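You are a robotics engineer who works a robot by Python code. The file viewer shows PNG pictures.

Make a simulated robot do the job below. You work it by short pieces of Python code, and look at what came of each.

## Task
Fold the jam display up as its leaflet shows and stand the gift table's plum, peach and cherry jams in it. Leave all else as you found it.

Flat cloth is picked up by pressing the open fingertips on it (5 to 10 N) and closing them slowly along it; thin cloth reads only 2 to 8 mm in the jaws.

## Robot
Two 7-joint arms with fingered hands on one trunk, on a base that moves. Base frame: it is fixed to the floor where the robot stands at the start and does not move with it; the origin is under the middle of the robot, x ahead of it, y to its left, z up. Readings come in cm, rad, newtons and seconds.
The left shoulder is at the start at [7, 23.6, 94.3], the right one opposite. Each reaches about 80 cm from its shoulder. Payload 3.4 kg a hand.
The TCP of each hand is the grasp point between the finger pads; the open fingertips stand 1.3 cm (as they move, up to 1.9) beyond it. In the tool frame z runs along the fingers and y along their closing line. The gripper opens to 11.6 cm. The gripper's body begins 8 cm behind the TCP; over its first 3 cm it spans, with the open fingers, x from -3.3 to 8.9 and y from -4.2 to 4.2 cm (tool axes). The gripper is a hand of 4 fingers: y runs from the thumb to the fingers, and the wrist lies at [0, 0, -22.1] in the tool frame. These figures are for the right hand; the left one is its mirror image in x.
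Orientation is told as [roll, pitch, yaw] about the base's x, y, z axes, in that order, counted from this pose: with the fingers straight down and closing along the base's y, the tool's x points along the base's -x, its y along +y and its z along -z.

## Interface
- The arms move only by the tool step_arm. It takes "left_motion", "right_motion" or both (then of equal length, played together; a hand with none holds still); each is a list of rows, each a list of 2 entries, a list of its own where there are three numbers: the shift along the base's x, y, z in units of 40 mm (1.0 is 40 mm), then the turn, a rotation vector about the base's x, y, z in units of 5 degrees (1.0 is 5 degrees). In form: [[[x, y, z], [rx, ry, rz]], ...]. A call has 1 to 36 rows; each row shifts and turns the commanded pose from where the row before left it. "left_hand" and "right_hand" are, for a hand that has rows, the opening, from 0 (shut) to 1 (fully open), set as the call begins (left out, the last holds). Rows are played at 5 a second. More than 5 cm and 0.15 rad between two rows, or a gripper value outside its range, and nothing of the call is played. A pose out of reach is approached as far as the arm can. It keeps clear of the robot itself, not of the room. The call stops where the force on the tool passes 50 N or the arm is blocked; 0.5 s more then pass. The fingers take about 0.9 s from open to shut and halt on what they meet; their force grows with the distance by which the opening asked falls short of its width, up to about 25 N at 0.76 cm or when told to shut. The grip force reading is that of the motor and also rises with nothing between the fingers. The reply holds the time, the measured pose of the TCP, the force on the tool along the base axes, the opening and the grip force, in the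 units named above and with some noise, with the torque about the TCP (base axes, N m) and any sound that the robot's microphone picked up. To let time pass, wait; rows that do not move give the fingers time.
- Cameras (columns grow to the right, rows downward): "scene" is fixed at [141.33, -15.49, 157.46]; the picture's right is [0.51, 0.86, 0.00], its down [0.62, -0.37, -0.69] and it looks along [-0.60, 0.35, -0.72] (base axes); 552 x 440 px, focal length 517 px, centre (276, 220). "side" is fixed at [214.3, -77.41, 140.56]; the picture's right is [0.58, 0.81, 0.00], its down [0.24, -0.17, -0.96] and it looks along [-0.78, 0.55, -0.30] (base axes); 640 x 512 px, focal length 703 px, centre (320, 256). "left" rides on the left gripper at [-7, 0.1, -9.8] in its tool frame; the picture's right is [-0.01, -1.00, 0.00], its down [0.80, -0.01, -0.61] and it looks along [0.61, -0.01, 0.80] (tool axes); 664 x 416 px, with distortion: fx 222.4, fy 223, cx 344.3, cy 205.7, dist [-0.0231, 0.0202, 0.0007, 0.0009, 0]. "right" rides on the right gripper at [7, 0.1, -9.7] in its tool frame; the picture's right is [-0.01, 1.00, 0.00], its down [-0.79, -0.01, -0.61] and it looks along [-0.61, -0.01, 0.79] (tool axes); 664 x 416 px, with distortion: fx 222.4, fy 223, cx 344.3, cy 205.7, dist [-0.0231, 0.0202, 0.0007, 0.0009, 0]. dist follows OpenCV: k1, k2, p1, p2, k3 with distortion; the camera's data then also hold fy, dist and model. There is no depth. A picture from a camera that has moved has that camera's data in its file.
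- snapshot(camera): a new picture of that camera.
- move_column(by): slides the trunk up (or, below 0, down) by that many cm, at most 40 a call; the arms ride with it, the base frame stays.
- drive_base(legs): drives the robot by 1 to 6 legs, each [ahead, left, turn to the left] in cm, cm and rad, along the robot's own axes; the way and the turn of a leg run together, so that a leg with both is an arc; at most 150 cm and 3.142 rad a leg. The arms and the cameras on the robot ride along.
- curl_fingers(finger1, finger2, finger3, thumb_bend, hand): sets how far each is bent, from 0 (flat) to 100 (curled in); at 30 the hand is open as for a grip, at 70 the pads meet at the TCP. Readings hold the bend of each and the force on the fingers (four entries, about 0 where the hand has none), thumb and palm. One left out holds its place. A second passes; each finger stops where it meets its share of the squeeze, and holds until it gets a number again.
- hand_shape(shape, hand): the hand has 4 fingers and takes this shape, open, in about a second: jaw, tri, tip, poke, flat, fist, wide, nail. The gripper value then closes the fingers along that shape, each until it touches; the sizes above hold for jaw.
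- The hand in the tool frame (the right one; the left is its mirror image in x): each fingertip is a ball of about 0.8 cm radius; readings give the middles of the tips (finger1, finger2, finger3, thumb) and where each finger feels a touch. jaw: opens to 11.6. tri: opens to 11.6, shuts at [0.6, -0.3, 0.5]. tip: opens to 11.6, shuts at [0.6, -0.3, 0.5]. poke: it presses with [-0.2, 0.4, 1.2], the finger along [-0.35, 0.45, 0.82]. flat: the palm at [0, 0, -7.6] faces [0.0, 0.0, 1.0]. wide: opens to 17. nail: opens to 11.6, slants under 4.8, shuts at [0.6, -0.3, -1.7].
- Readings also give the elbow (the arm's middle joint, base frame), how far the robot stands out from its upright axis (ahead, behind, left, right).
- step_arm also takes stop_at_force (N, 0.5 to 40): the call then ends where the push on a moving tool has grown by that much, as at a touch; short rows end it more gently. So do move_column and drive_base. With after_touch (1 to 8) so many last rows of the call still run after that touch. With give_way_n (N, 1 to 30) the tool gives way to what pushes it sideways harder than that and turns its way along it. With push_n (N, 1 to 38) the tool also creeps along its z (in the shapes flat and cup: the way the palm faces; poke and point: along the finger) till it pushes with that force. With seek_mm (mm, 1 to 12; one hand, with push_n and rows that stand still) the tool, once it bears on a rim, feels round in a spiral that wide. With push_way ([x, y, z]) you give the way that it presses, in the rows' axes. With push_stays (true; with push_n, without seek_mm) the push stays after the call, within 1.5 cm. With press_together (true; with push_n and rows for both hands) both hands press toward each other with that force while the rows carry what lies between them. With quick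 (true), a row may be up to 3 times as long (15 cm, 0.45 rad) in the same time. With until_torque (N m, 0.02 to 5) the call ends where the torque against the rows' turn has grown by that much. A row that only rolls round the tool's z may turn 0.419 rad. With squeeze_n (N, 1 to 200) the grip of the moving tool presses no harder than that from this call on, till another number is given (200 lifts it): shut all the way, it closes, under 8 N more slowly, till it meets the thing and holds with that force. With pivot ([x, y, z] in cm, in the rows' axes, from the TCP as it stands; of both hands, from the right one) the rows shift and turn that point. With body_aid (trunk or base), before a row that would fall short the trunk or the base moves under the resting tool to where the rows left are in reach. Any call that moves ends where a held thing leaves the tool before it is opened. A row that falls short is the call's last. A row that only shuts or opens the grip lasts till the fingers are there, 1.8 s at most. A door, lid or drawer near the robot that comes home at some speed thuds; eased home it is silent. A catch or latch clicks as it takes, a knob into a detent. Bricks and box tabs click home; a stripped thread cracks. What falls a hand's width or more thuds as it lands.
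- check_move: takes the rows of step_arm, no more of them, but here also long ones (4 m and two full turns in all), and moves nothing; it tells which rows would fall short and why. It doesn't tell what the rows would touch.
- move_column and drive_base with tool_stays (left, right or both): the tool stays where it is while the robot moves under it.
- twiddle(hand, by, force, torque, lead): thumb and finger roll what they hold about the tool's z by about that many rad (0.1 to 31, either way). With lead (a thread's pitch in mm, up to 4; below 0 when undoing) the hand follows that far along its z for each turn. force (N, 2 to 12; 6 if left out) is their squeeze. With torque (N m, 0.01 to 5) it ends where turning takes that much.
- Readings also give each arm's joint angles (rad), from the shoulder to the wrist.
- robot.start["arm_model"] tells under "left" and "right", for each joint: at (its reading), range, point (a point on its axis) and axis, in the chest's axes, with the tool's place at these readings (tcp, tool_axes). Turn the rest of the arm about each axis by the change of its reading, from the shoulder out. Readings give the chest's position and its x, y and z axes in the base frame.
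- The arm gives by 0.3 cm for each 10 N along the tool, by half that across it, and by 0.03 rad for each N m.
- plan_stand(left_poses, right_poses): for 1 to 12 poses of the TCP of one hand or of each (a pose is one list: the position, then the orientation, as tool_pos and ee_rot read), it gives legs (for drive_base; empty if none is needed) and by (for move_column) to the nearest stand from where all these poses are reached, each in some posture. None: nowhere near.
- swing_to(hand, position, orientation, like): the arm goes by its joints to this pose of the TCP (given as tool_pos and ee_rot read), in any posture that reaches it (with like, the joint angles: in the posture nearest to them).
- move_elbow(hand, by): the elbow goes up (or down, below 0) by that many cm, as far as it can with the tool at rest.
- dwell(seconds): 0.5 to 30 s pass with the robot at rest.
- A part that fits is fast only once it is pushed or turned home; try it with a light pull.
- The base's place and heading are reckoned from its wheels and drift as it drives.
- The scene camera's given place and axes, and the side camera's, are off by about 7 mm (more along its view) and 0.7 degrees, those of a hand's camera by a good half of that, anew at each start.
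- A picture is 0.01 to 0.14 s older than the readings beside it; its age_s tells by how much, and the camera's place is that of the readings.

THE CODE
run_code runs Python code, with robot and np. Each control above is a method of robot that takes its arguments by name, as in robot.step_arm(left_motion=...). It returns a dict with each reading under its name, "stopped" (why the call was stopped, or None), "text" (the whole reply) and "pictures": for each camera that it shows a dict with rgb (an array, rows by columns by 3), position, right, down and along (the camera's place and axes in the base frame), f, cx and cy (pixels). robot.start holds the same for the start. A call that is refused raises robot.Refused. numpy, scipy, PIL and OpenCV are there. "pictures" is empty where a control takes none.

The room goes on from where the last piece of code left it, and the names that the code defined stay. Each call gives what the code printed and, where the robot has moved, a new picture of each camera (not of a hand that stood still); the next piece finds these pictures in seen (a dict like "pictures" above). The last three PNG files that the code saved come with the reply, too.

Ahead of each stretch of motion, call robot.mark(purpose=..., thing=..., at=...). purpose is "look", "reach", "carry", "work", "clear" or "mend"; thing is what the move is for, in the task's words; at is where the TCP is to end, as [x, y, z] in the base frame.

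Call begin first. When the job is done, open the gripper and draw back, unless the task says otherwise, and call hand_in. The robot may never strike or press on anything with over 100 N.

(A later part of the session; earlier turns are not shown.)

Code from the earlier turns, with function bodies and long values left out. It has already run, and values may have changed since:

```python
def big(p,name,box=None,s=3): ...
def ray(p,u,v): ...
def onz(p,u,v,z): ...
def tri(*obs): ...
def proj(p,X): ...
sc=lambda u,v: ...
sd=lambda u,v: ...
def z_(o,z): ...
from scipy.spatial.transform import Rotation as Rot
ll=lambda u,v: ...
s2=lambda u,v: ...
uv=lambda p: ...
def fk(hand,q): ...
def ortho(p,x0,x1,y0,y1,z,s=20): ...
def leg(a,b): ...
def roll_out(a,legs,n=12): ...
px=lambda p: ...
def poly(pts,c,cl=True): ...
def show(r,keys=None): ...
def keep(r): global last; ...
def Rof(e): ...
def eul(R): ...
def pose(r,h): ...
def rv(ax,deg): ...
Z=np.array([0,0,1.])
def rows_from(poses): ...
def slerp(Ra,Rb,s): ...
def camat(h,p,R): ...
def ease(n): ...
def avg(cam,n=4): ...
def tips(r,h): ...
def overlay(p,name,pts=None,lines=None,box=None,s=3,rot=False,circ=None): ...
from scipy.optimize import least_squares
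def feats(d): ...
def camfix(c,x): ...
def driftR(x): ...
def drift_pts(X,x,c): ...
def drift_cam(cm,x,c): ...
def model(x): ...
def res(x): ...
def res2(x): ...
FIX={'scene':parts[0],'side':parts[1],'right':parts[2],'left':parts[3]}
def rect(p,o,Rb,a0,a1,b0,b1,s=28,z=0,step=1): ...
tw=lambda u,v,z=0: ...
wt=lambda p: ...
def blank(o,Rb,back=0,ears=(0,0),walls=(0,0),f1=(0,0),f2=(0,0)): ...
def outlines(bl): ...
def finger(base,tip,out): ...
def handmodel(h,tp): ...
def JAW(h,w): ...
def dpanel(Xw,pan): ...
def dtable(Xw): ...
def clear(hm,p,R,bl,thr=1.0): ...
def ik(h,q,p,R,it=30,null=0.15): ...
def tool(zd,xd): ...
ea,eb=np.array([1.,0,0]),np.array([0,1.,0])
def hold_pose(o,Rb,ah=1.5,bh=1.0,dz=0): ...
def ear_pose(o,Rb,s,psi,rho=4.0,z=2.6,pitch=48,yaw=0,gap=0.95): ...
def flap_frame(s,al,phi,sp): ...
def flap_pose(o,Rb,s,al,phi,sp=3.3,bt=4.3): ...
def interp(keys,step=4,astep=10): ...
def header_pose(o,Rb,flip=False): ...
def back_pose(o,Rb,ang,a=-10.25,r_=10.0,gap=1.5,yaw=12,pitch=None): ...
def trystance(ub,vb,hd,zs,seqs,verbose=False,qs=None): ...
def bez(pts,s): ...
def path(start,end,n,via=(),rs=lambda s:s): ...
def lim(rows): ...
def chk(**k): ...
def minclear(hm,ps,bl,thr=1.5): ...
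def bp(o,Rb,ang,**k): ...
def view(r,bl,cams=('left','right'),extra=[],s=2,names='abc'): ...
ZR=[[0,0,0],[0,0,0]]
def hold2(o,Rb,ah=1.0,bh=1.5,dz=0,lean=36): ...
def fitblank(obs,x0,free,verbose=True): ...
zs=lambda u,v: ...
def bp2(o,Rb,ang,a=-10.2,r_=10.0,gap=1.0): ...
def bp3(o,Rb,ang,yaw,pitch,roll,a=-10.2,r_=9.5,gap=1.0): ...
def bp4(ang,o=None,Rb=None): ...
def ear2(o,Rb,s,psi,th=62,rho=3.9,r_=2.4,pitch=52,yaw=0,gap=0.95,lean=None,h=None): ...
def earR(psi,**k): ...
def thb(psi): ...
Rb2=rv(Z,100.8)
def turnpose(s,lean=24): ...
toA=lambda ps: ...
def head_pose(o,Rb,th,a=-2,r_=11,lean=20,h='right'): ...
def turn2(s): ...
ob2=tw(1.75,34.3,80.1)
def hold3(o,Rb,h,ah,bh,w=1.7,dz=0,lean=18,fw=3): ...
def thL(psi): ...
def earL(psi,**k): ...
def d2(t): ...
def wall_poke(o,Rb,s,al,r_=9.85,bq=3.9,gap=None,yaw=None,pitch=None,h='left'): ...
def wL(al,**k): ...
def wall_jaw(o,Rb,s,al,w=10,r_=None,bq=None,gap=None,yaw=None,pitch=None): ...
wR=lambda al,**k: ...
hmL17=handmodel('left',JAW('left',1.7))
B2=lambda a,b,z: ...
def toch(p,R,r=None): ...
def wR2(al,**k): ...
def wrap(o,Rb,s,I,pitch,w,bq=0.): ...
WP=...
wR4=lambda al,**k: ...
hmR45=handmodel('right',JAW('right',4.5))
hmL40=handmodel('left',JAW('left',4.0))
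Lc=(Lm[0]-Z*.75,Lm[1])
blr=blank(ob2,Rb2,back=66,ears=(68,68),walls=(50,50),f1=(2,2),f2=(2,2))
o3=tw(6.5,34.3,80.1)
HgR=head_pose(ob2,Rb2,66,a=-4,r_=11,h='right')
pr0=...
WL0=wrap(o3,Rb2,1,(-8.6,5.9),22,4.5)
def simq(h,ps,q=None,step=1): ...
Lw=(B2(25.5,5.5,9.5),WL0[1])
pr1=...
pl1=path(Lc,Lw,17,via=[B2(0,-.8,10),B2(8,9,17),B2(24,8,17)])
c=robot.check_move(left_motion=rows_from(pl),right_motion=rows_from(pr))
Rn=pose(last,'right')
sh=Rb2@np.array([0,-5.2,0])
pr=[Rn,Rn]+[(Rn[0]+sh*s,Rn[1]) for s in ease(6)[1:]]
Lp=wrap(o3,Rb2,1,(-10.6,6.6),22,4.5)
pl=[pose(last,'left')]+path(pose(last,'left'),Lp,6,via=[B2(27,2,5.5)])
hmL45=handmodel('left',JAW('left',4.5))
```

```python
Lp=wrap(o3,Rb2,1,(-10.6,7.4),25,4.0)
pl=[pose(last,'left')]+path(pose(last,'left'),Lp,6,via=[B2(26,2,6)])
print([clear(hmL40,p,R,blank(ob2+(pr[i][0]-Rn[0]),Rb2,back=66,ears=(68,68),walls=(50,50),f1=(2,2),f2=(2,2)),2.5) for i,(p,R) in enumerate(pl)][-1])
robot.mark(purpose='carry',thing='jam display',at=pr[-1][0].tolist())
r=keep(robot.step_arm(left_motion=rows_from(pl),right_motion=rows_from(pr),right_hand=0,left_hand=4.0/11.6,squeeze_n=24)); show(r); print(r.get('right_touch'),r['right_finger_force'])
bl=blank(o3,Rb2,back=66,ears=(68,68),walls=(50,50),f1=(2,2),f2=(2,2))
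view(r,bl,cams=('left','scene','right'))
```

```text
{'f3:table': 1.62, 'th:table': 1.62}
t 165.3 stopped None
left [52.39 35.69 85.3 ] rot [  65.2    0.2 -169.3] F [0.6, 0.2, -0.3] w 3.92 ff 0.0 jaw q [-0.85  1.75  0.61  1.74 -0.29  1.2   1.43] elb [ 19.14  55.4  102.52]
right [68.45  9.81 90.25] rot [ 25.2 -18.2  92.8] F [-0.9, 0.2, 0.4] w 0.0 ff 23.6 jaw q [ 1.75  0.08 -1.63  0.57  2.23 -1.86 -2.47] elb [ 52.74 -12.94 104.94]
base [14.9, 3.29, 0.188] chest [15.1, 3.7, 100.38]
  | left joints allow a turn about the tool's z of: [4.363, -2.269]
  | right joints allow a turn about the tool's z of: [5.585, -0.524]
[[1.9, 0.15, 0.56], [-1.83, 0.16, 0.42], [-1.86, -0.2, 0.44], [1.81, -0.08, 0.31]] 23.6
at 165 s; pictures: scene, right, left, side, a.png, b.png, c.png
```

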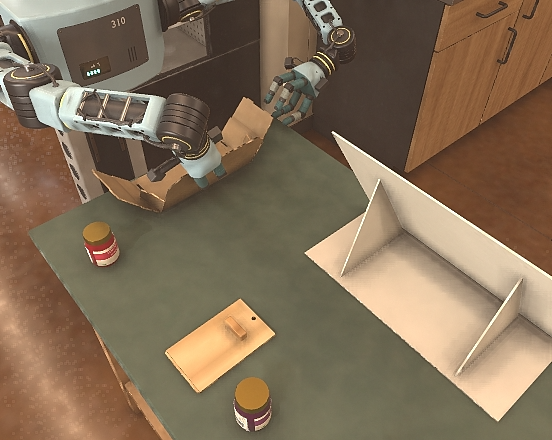

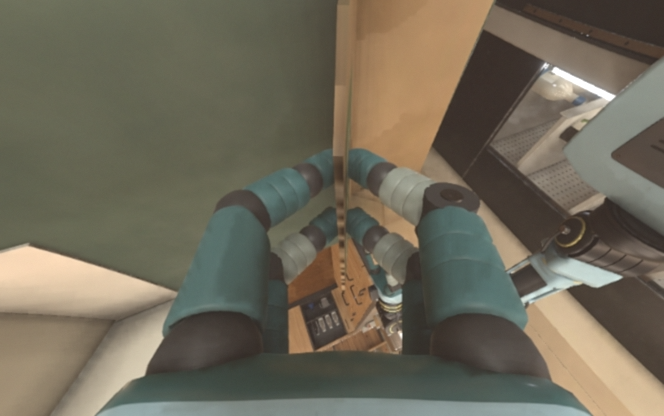

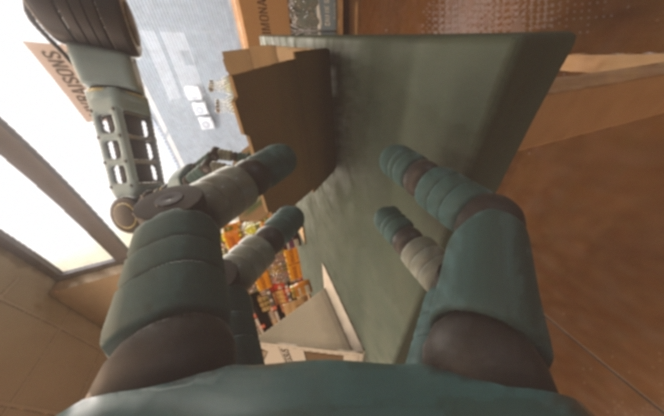

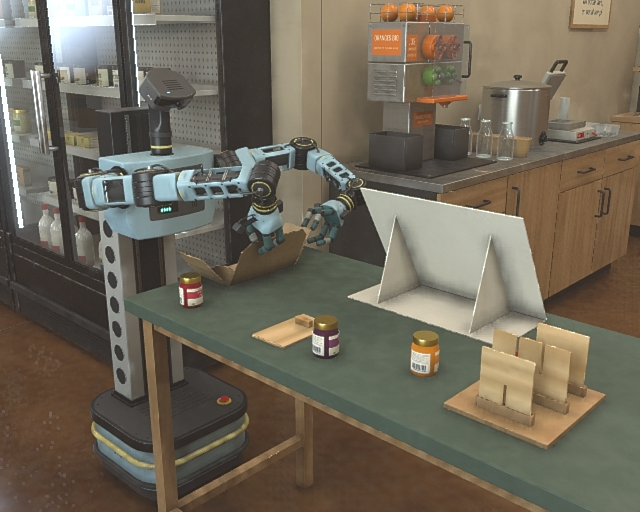

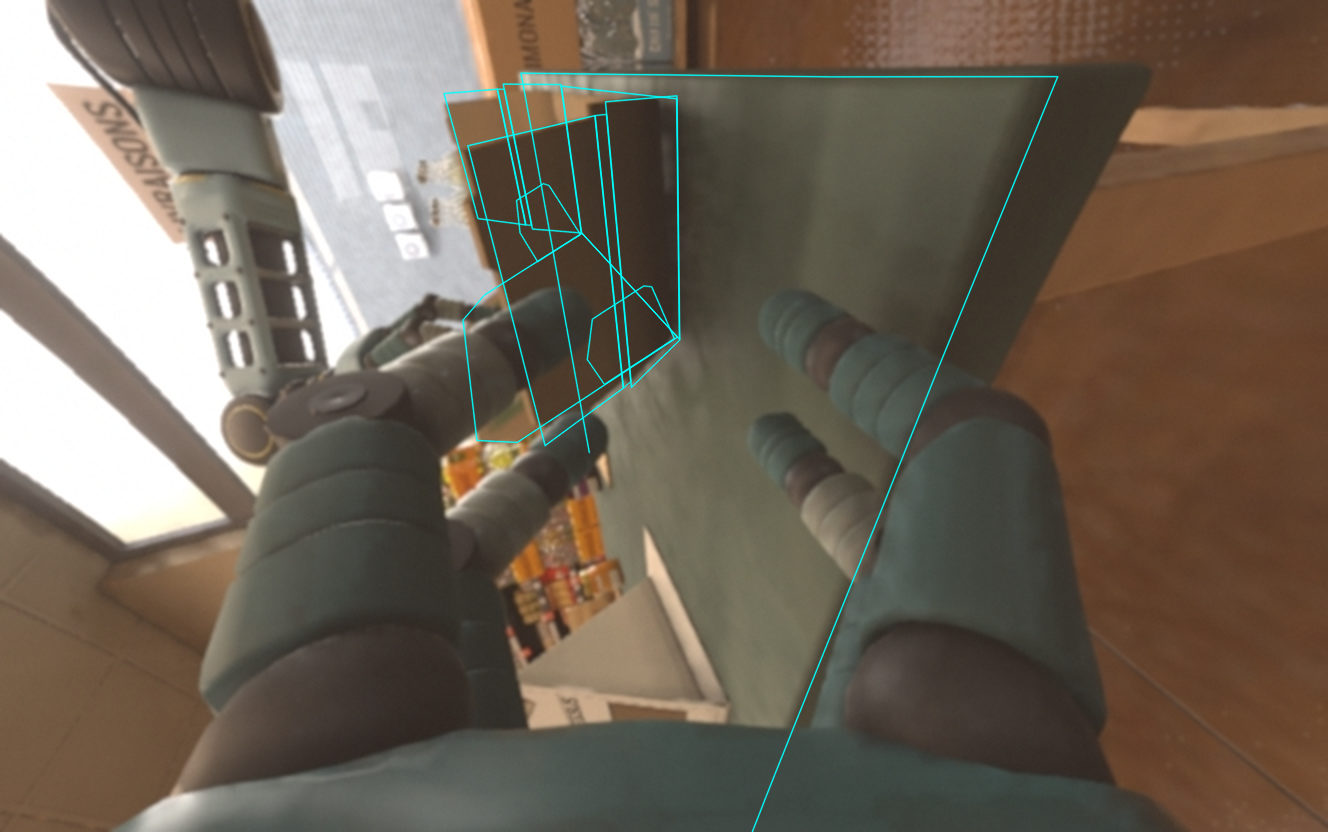

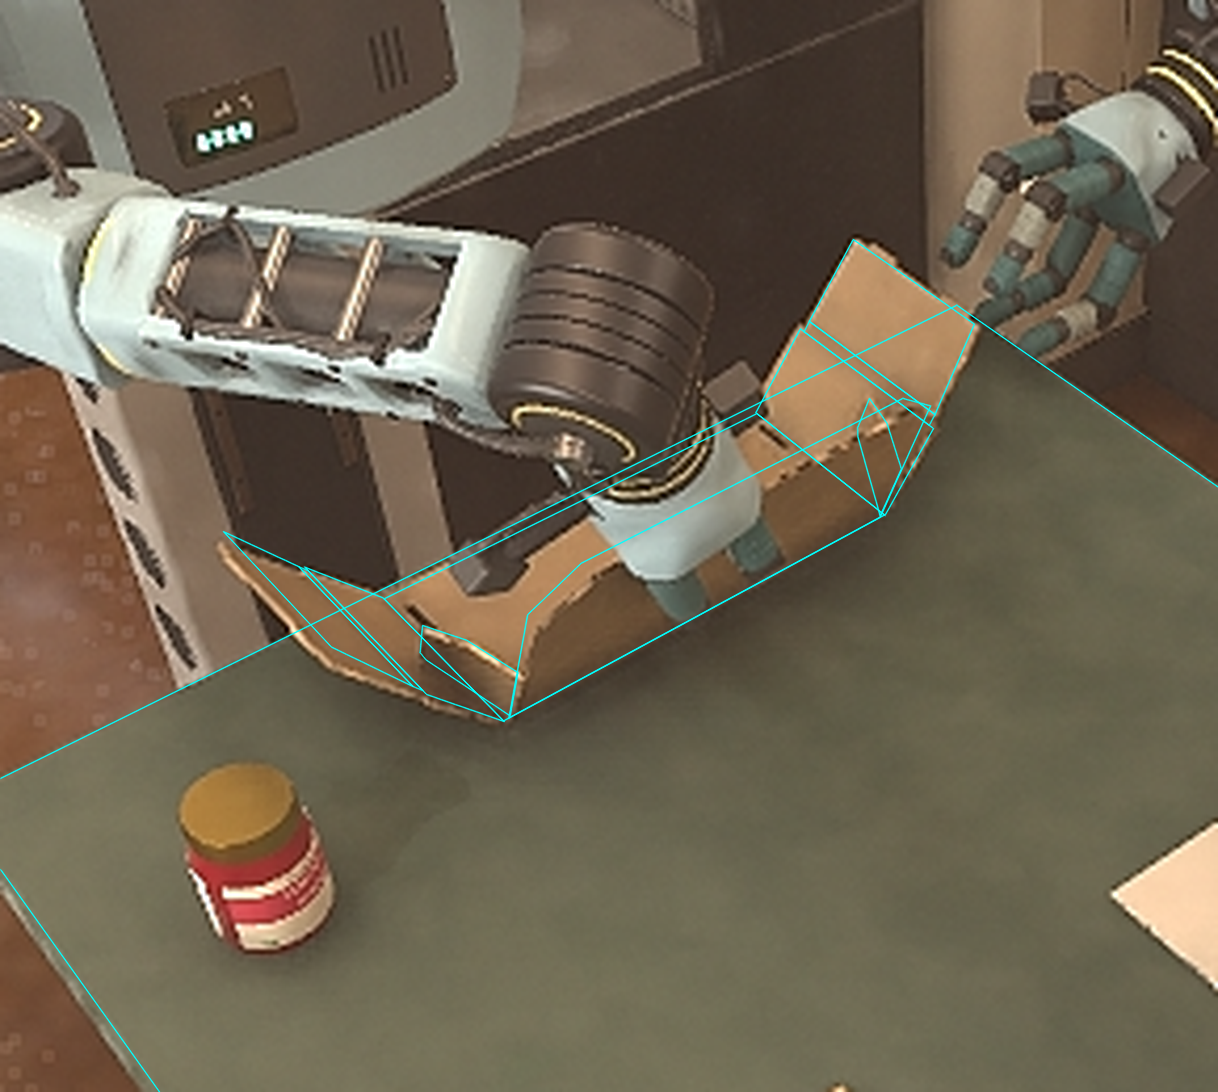

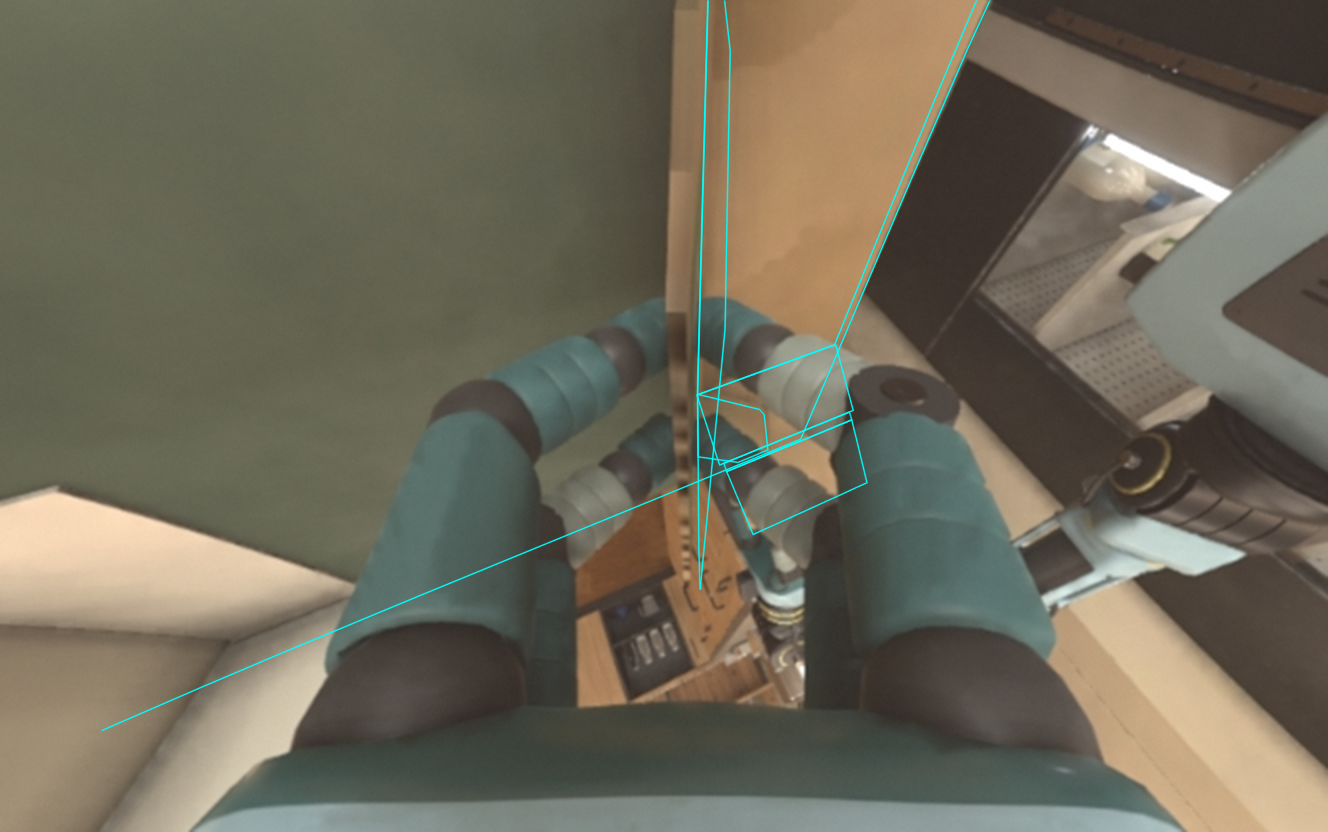

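```python
Rn=pose(last,'right'); loc=Rb2.T@(Rn[0]-o3); print(np.round(loc,2))
hinge=o3+Rb2@np.array([0,-5.75,0]); th0=np.degrees(np.arctan2(loc[2],-(loc[1]+5.75))); print(th0)
aw=Rb2@ea
def arc(d,dr): 
    Q=Rot.from_rotvec(-aw*np.radians(d)).as_matrix(); Q2=Rot.from_rotvec(-aw*np.radians(dr)).as_matrix()
    return hinge+Q@(Rn[0]-hinge),Q2@Rn[1]
D=90.5-th0
pr=[Rn]+[arc(D*s,25*min(1,s*1.25)) for s in ease(7)[1:]]+[arc(D,25)]
print(lim(rows_from(pr)),np.round(Rb2.T@(pr[-1][0]-o3),2),np.round(Rb2.T@pr[-1][1],2))
chk(right_motion=rows_from(pr))
robot.mark(purpose='work',thing='jam display back, held upright',at=pr[-1][0].tolist())
r=keep(robot.step_arm(right_motion=rows_from(pr),push_n=4,push_way=[0,0,-1],push_stays=True)); show(r); print(r.get('right_touch'),r['right_finger_force'])
print(np.round(Rb2.T@(pose(r,'right')[0]-o3),2))
bl=blank(o3,Rb2,back=89,ears=(86,86),walls=(50,50),f1=(2,2),f2=(2,2))
view(r,bl,cams=('left','scene','right'))
```

```text
[ -4.   -10.79  10.15]
63.5784988195952
(np.float64(0.95), np.float64(5.56)) [-4.   -5.65 11.33] [[-0.94 -0.01  0.34]
 [-0.01  1.   -0.02]
 [-0.34 -0.02 -0.94]]
every row is in reach
right fingertips at the last pose, as now bent (base frame): [[63.1, 7.2, 90.2], [62.4, 10.7, 91.6], [63.6, 10.9, 91.6], [64.2, 7.4, 90.3]]
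t 167.2 stopped None
left [52.43 35.7  85.31] rot [  65.2    0.2 -169.2] F [-0.1, -0.2, -0.4] w 3.92 ff 0.1 jaw q [-0.85  1.76  0.61  1.74 -0.29  1.2   1.42] elb [ 19.09  55.63 102.89]
right [63.39  8.8  91.38] rot [ -1.5 -20.1 101.6] F [3.2, -0.1, 7.9] w 0.0 ff 23.9 jaw q [ 1.87  0.57 -1.59  1.6   1.99 -1.39 -2.11] elb [ 51.81 -26.37 107.67]
base [14.9, 3.29, 0.188] chest [15.06, 3.64, 100.37]
  | right joints allow a turn about the tool's z of: [5.585, -0.873]
[[1.88, 0.08, 0.53], [-1.84, 0.03, 0.44], [-1.92, -0.22, 0.36], [1.8, -0.13, 0.34]] 23.9
[-4.05 -5.63 11.28]
at 167 s; pictures: scene, right, side, a.png, b.png, c.png
```

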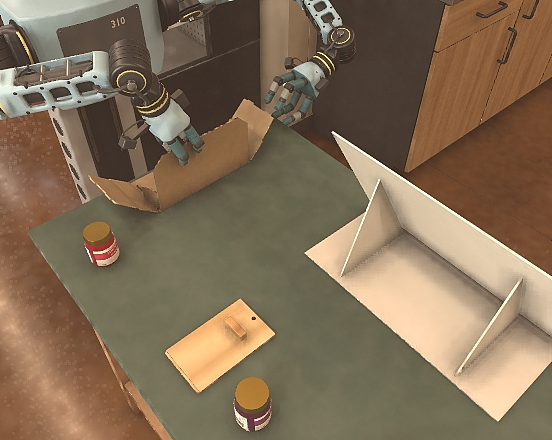

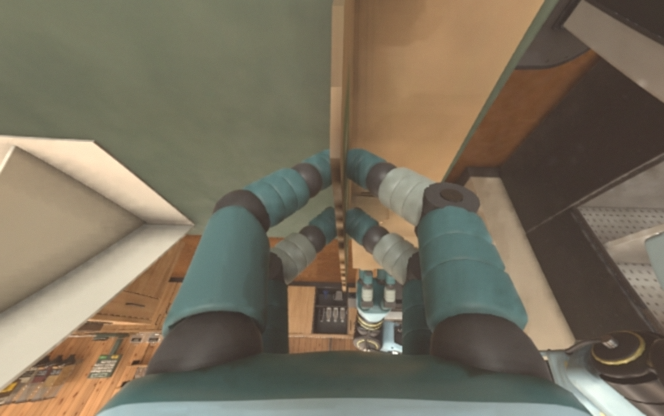

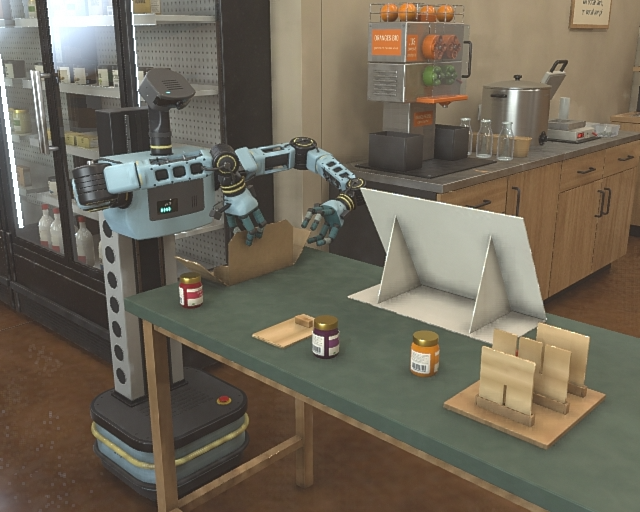

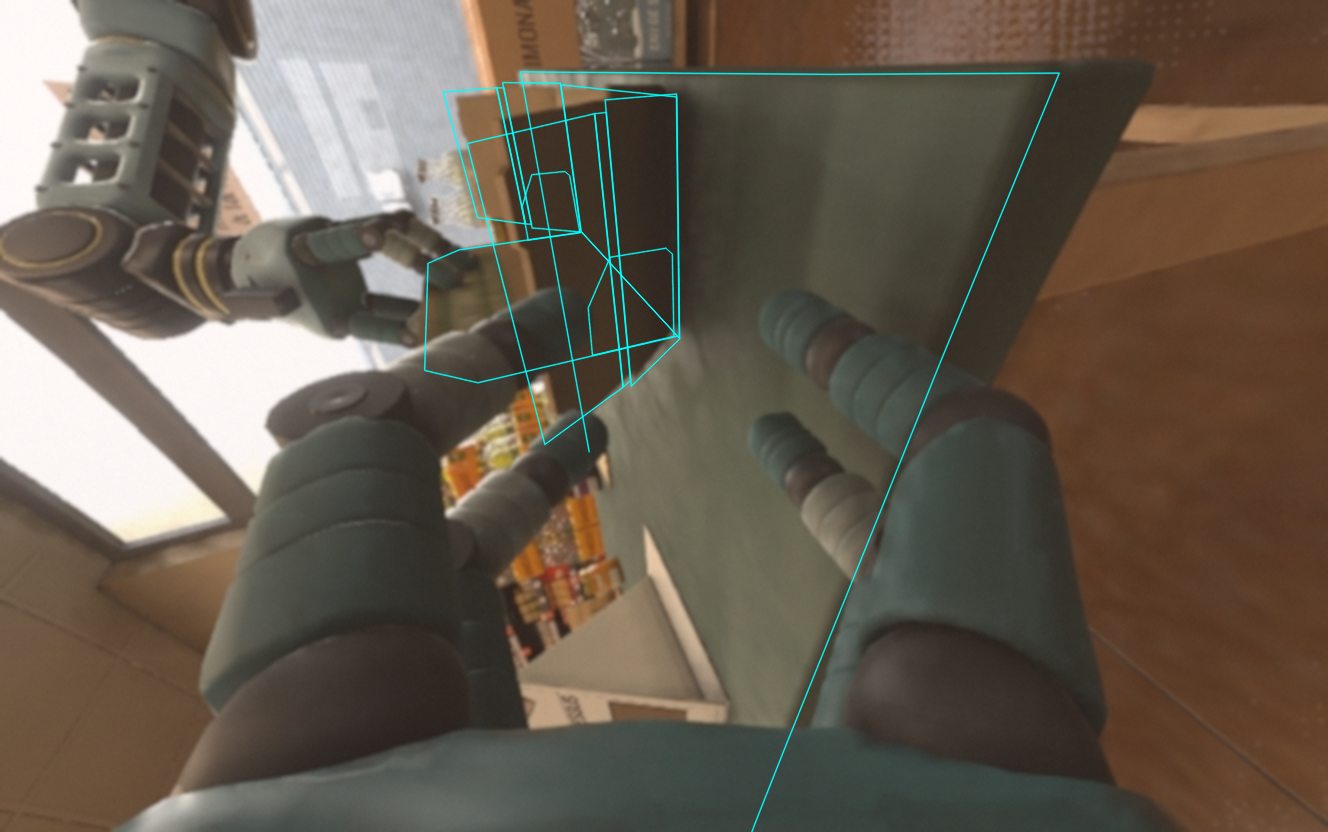

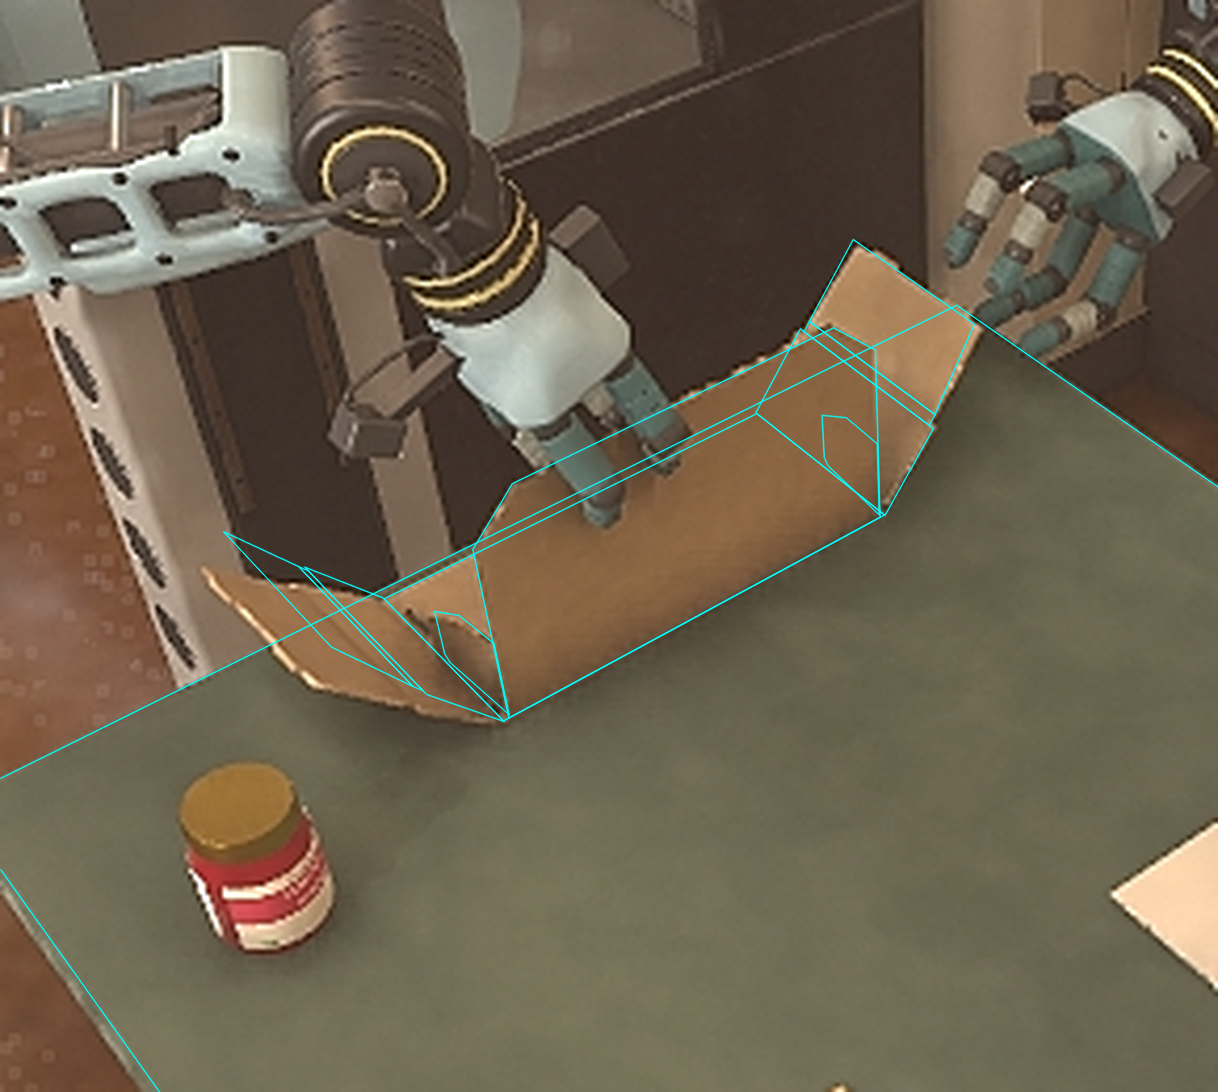

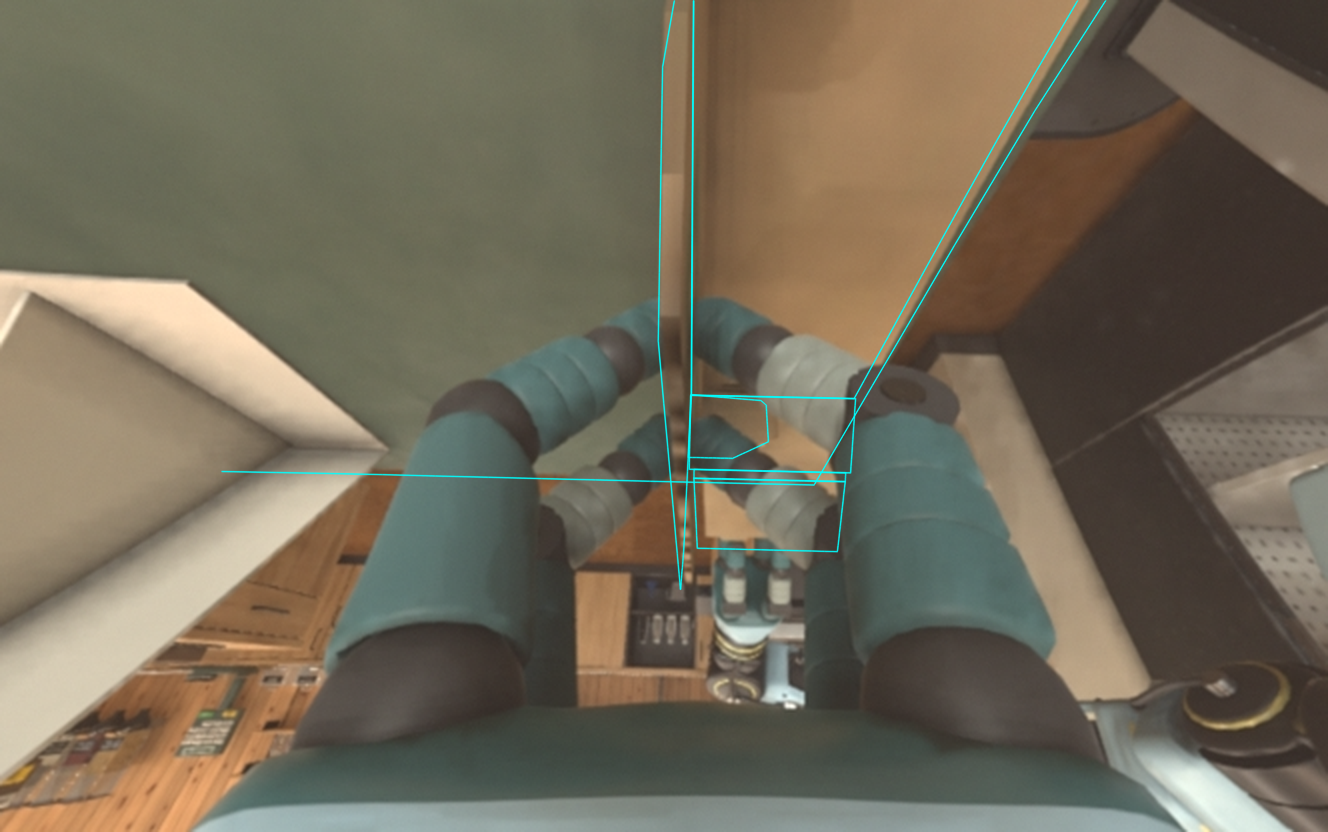

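```python
pl_=avg('left',4); ps_=avg('scene',6); pd_=avg('side',6)
import cv2
def zoom(p,box,s,name,gamma=1.0,lines=[],fix=None):
    im=np.array(p['rgb']).astype(float); x0,y0,x1,y1=box
    im=(np.clip(im/255,0,1)**gamma*255).astype(np.uint8)
    q=dict(p); q['rgb']=im
    overlay(camfix(q,FIX[fix]),name,None,lines,box=box,s=s)
zoom(pl_,(200,20,400,240),5,'a.png',.55,fix='left')
zoom(ps_,(75,85,285,225),6.5,'b.png',.9,fix='scene')
zoom(pd_,(165,205,325,295),8,'c.png',.8,fix='side')
```

```text
at 167 s; pictures: a.png, b.png, c.png
```

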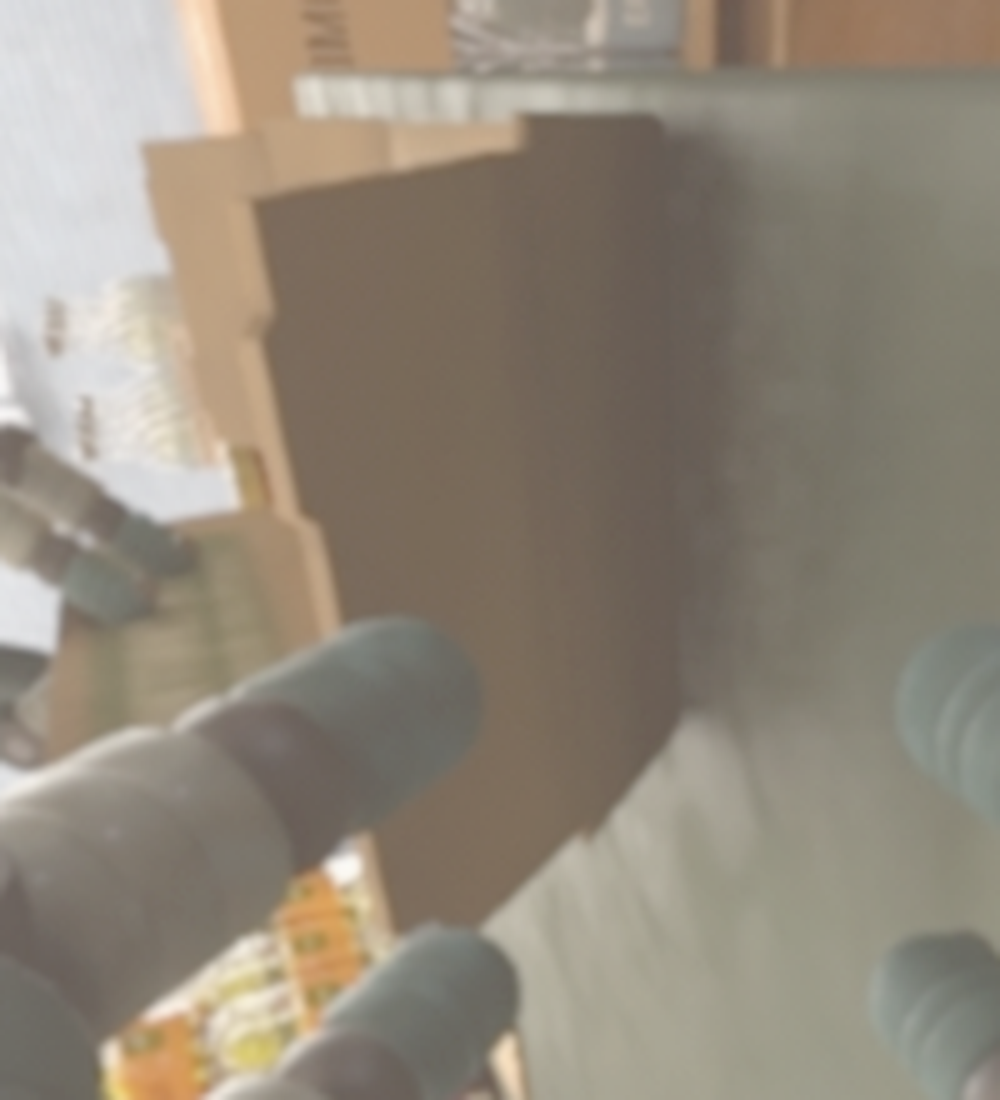

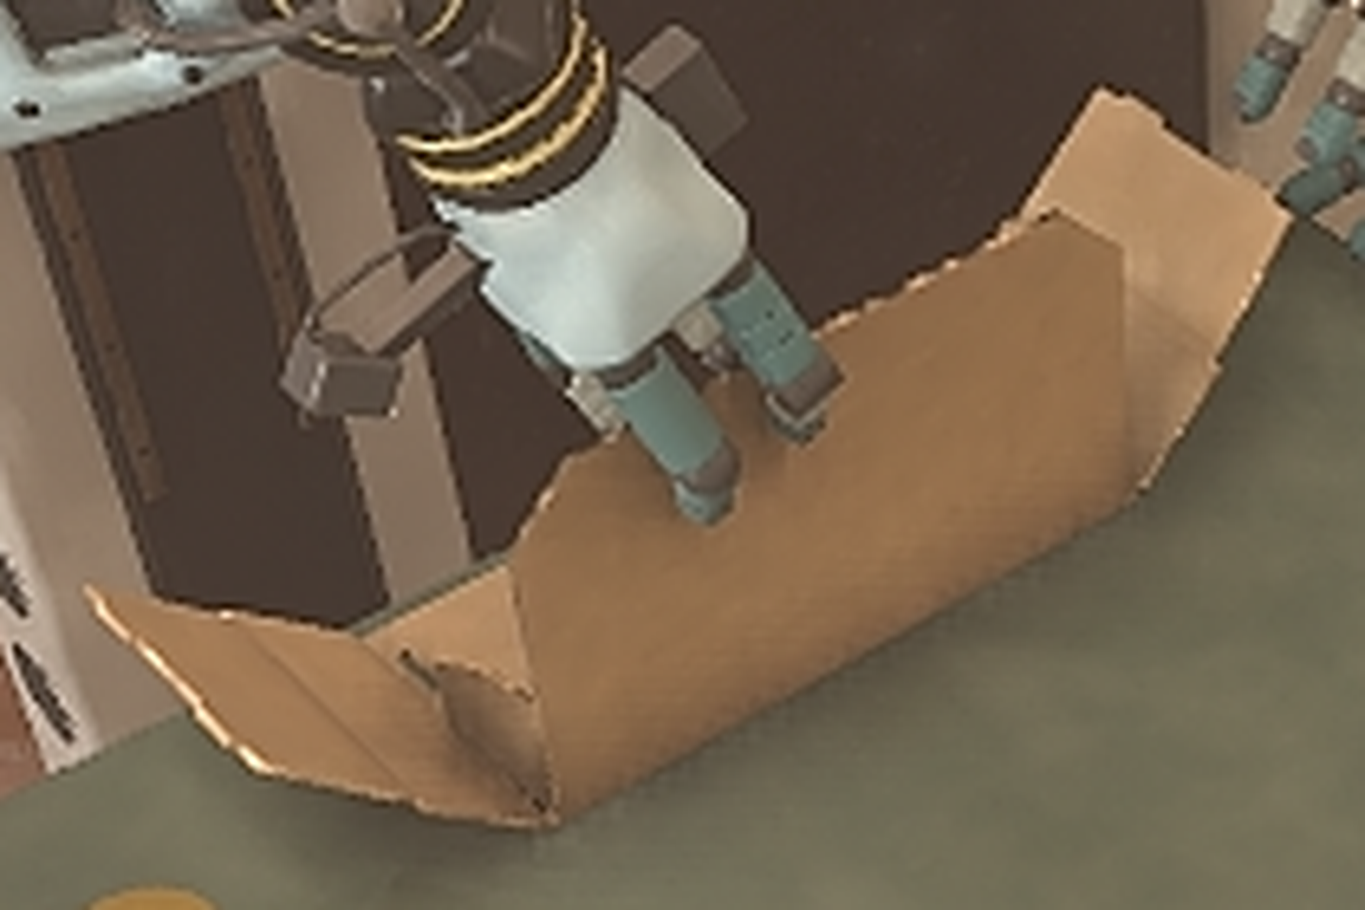

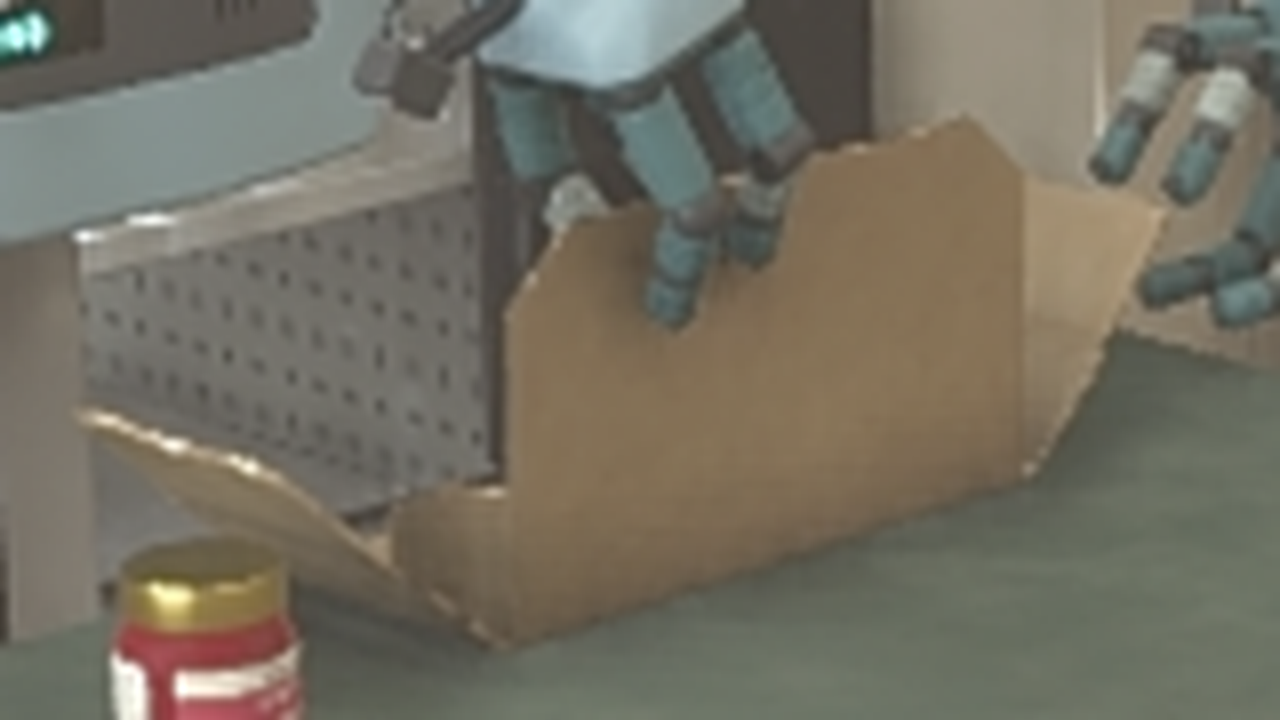

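```python
def fit2(obs,x0,free,o=None,Rb=None,verbose=True):
    o=o3 if o is None else o; Rb=Rb2 if Rb is None else Rb
    def mk(v):
        d=dict(x0); d.update(zip(free,v)); g=lambda k:d.get(k,0)
        R=Rb@rv(Z,g('yaw'))@rv(eb,-g('roll'))@rv(ea,g('tilt')); oo=o+Rb@np.array([g('a'),g('b'),g('z')])
        G=lambda k:(g(k+'0'),g(k+'1'))
        return d,oo,R,blank(oo,R,g('back'),G('ear'),G('wall'),G('f'),G('g'))
    def f(v):
        d,oo,R,bl=mk(v); out=[]
        for cm,pn,i,q in obs:
            o_,R_,pg=bl[pn]; xy=pg[i] if isinstance(i,int) else i
            X=o_+R_@np.array([xy[0],xy[1],0]); dist=(X-cm['position'])@np.array(cm['along'])
            out+=list((proj(cm,X)[0]-q)*dist/cm['f']/.15)
        return np.array(out)
    s=least_squares(f,[x0.get(k,0)+1e-3 for k in free],loss='soft_l1'); d,oo,R,bl=mk(s.x)
    if verbose: print({k:round(float(v),2) for k,v in d.items()},'\nres cm',np.round(s.fun*.15,1).reshape(-1,2).tolist())
    return d,oo,R,bl
cl=camfix(pl_,FIX['left']); cs=camfix(ps_,FIX['scene']); cd=camfix(pd_,FIX['side'])
def O(cm,org,s,lst): return [(cm,pn,i,np.array(org)+np.array(q)/s) for pn,i,q in lst]
obs=O(cs,(75,85),6.5,[('flap0',2,(90,590)),('flap0',1,(262,768)),('wall0',1,(418,806)),('wall0',0,(553,820)),('wall0',3,(355,637)),('back',1,(512,552)),('back',2,(568,460)),('back',3,(1057,213)),('back',4,(1123,248)),('flap1',2,(1100,92)),('flap1',1,(1292,213)),('wall1',1,(1218,368)),('wall1',0,(1135,497)),('ear0',3,(437,672)),('ear0',5,(530,700))])
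obs+=O(cd,(165,205),8,[('back',1,(508,312)),('back',2,(575,222)),('back',3,(965,116)),('back',4,(1023,170)),('back',5,(1022,475)),('back',0,(510,642)),('flap0',2,(78,413)),('flap1',1,(1165,210)),('ear0',3,(393,520))])
obs+=O(cl,(200,20),5,[('flap1',2,(250,202)),('wall1',2,(522,117)),('wall1',3,(655,120)),('wall1',0,(677,715)),('wall1',1,(587,838)),('flap0',2,(145,147)),('wall0',2,(255,127)),('wall0',3,(388,125))])
d,o4,Rb4,bl=fit2(obs,dict(back=88,ear0=78,ear1=80,wall0=38,wall1=42,f0=1.5,g0=1.5,f1=1.5,g1=1.5),['a','b','z','yaw','roll','tilt','back','ear0','wall0','wall1'])
```

```text
{'back': 88.64, 'ear0': 82.86, 'ear1': 80.0, 'wall0': 41.24, 'wall1': 42.62, 'f0': 1.5, 'g0': 1.5, 'f1': 1.5, 'g1': 1.5, 'a': -0.37, 'b': -0.08, 'z': 0.26, 'yaw': 1.73, 'roll': -0.23, 'tilt': 0.21} 
res cm [[-0.3, -0.0], [-0.1, -0.0], [0.1, 0.1], [-0.0, 0.2], [0.0, 0.1], [-0.1, 0.3], [0.0, -0.1], [0.0, -0.1], [-0.1, -0.2], [-0.0, -0.3], [-0.0, -0.0], [-0.1, -0.0], [-0.1, 0.1], [-0.1, -0.3], [0.3, 0.2], [0.0, 0.0], [-0.2, -0.1], [0.3, -0.1], [0.1, 0.0], [0.0, 0.1], [0.2, 0.1], [-0.2, -0.2], [0.2, -0.0], [-0.1, -0.4], [-0.0, 0.0], [0.1, -0.0], [0.2, -0.1], [0.2, 0.4], [0.2, 0.3], [-0.2, 0.2], [0.3, -0.0], [0.0, -0.1]]
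at 167 s; pictures: none, as the robot has not moved
```

```python
robot.mark(purpose='work',thing='jam display back, held upright',at=pose(last,'right')[0].tolist())
r=keep(robot.step_arm(right_motion=[ZR]*3,push_n=11,push_way=[0,0,-1],push_stays=True)); show(r); print(r.get('right_touch'))
print(np.round(Rb2.T@(pose(r,'right')[0]-o3),2))
o4=o3+Rb2@np.array([-.35,-.08,.22]); Rb4=Rb2@rv(Z,1.7)
S1=[((-9.0,6.6),24),((-7.5,6.8),24),((-5.9,7.9),27),((-4.0,8.9),30),((-2.0,9.5),33),((-.3,9.7),36),((1.0,9.6),39),((1.9,9.35),42)]
ps1=[pose(last,'left')]+[wrap(o4,Rb4,1,I,pt,4.0) for I,pt in S1]
print(lim(rows_from(ps1)))
print([clear(hmL40,p,R,{},1.5) for p,R in ps1[:4]])
S2=[((3.3,8.5),46,5.6),((4.3,7.0),53,5.6),((4.7,5.3),62,5.2),((4.2,3.6),72,4),((3.0,2.7),75,2.6),((1.6,2.5),76,1.0)]
ps2=[wrap(o4,Rb4,1,I,pt,w) for I,pt,w in S2]
simq('left',ps1+ps2)
chk(left_motion=rows_from(ps1+ps2))
view(None,blank(o4,Rb4,back=89,ears=(83,83),walls=(41,42.6),f1=(1.5,1.5),f2=(1.5,1.5)),cams=('left','scene'))
```

```text
t 168.0 stopped None
left [52.38 35.69 85.34] rot [  65.2    0.2 -169.2] F [-0.2, 0.5, 0.2] w 3.92 ff 0.0 jaw q [-0.85  1.76  0.61  1.74 -0.29  1.2   1.42] elb [ 18.94  55.16 102.74]
right [63.33  8.75 91.4 ] rot [ -1.7 -20.1 101.6] F [2.1, -1.1, 10.6] w 0.0 ff 24.1 jaw q [ 1.87  0.57 -1.59  1.61  1.99 -1.38 -2.11] elb [ 51.81 -26.37 107.67]
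base [14.9, 3.29, 0.188] chest [15.01, 3.62, 100.39]
  | right joints allow a turn about the tool's z of: [5.585, -0.873]
[[1.92, 0.05, 0.48], [-1.87, 0.09, 0.44], [-1.96, -0.09, 0.37], [1.85, -0.22, 0.42]]
[-4.09 -5.57 11.3 ]
(np.float64(2.12), np.float64(3.0))
[{}, {'f3:table': 1.0, 'th:table': 1.0}, {'f3:table': 1.2, 'th:table': 1.2}, {}]
0 [-0.77  1.83  0.46  1.72 -0.2   1.19  1.35] 0.0
1 [-0.71  1.84  0.36  1.8  -0.16  1.09  1.33] 0.0
2 [-0.68  1.89  0.32  1.83 -0.1   1.04  1.3 ] 0.0
3 [-0.6   1.95  0.29  1.88 -0.1   0.99  1.37] 0.0
4 [-0.56  2.01  0.3   1.93 -0.11  0.94  1.43] 0.0
5 [-0.54  2.08  0.32  1.97 -0.11  0.88  1.5 ] 0.0
6 [-0.55  2.14  0.36  1.99 -0.13  0.84  1.57] 0.0
7 [-0.55  2.19  0.4   2.   -0.16  0.8   1.64] 0.0
8 [-0.56  2.23  0.44  2.01 -0.2   0.78  1.71] 0.0
9 [-0.59  2.28  0.47  2.02 -0.27  0.75  1.79] 0.0
10 [-0.61  2.37  0.52  2.02 -0.38  0.74  1.94] 0.0
11 [-0.64  2.46  0.59  2.01 -0.55  0.77  2.15] 0.0
12 [-0.7   2.52  0.7   1.98 -0.76  0.88  2.39] 0.0
13 [-0.76  2.5   0.77  1.98 -0.87  0.94  2.47] 0.0
14 [-0.79  2.47  0.8   1.98 -0.92  0.98  2.5 ] 0.0
every row is in reach
left fingertips at the last pose, as now bent (base frame): [[53.5, 19.6, 83.3], [57.2, 20.5, 83.3], [56.0, 25.8, 82.0], [52.4, 25.0, 82.0]]
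at 168 s; pictures: scene, side, a.png, b.png
```

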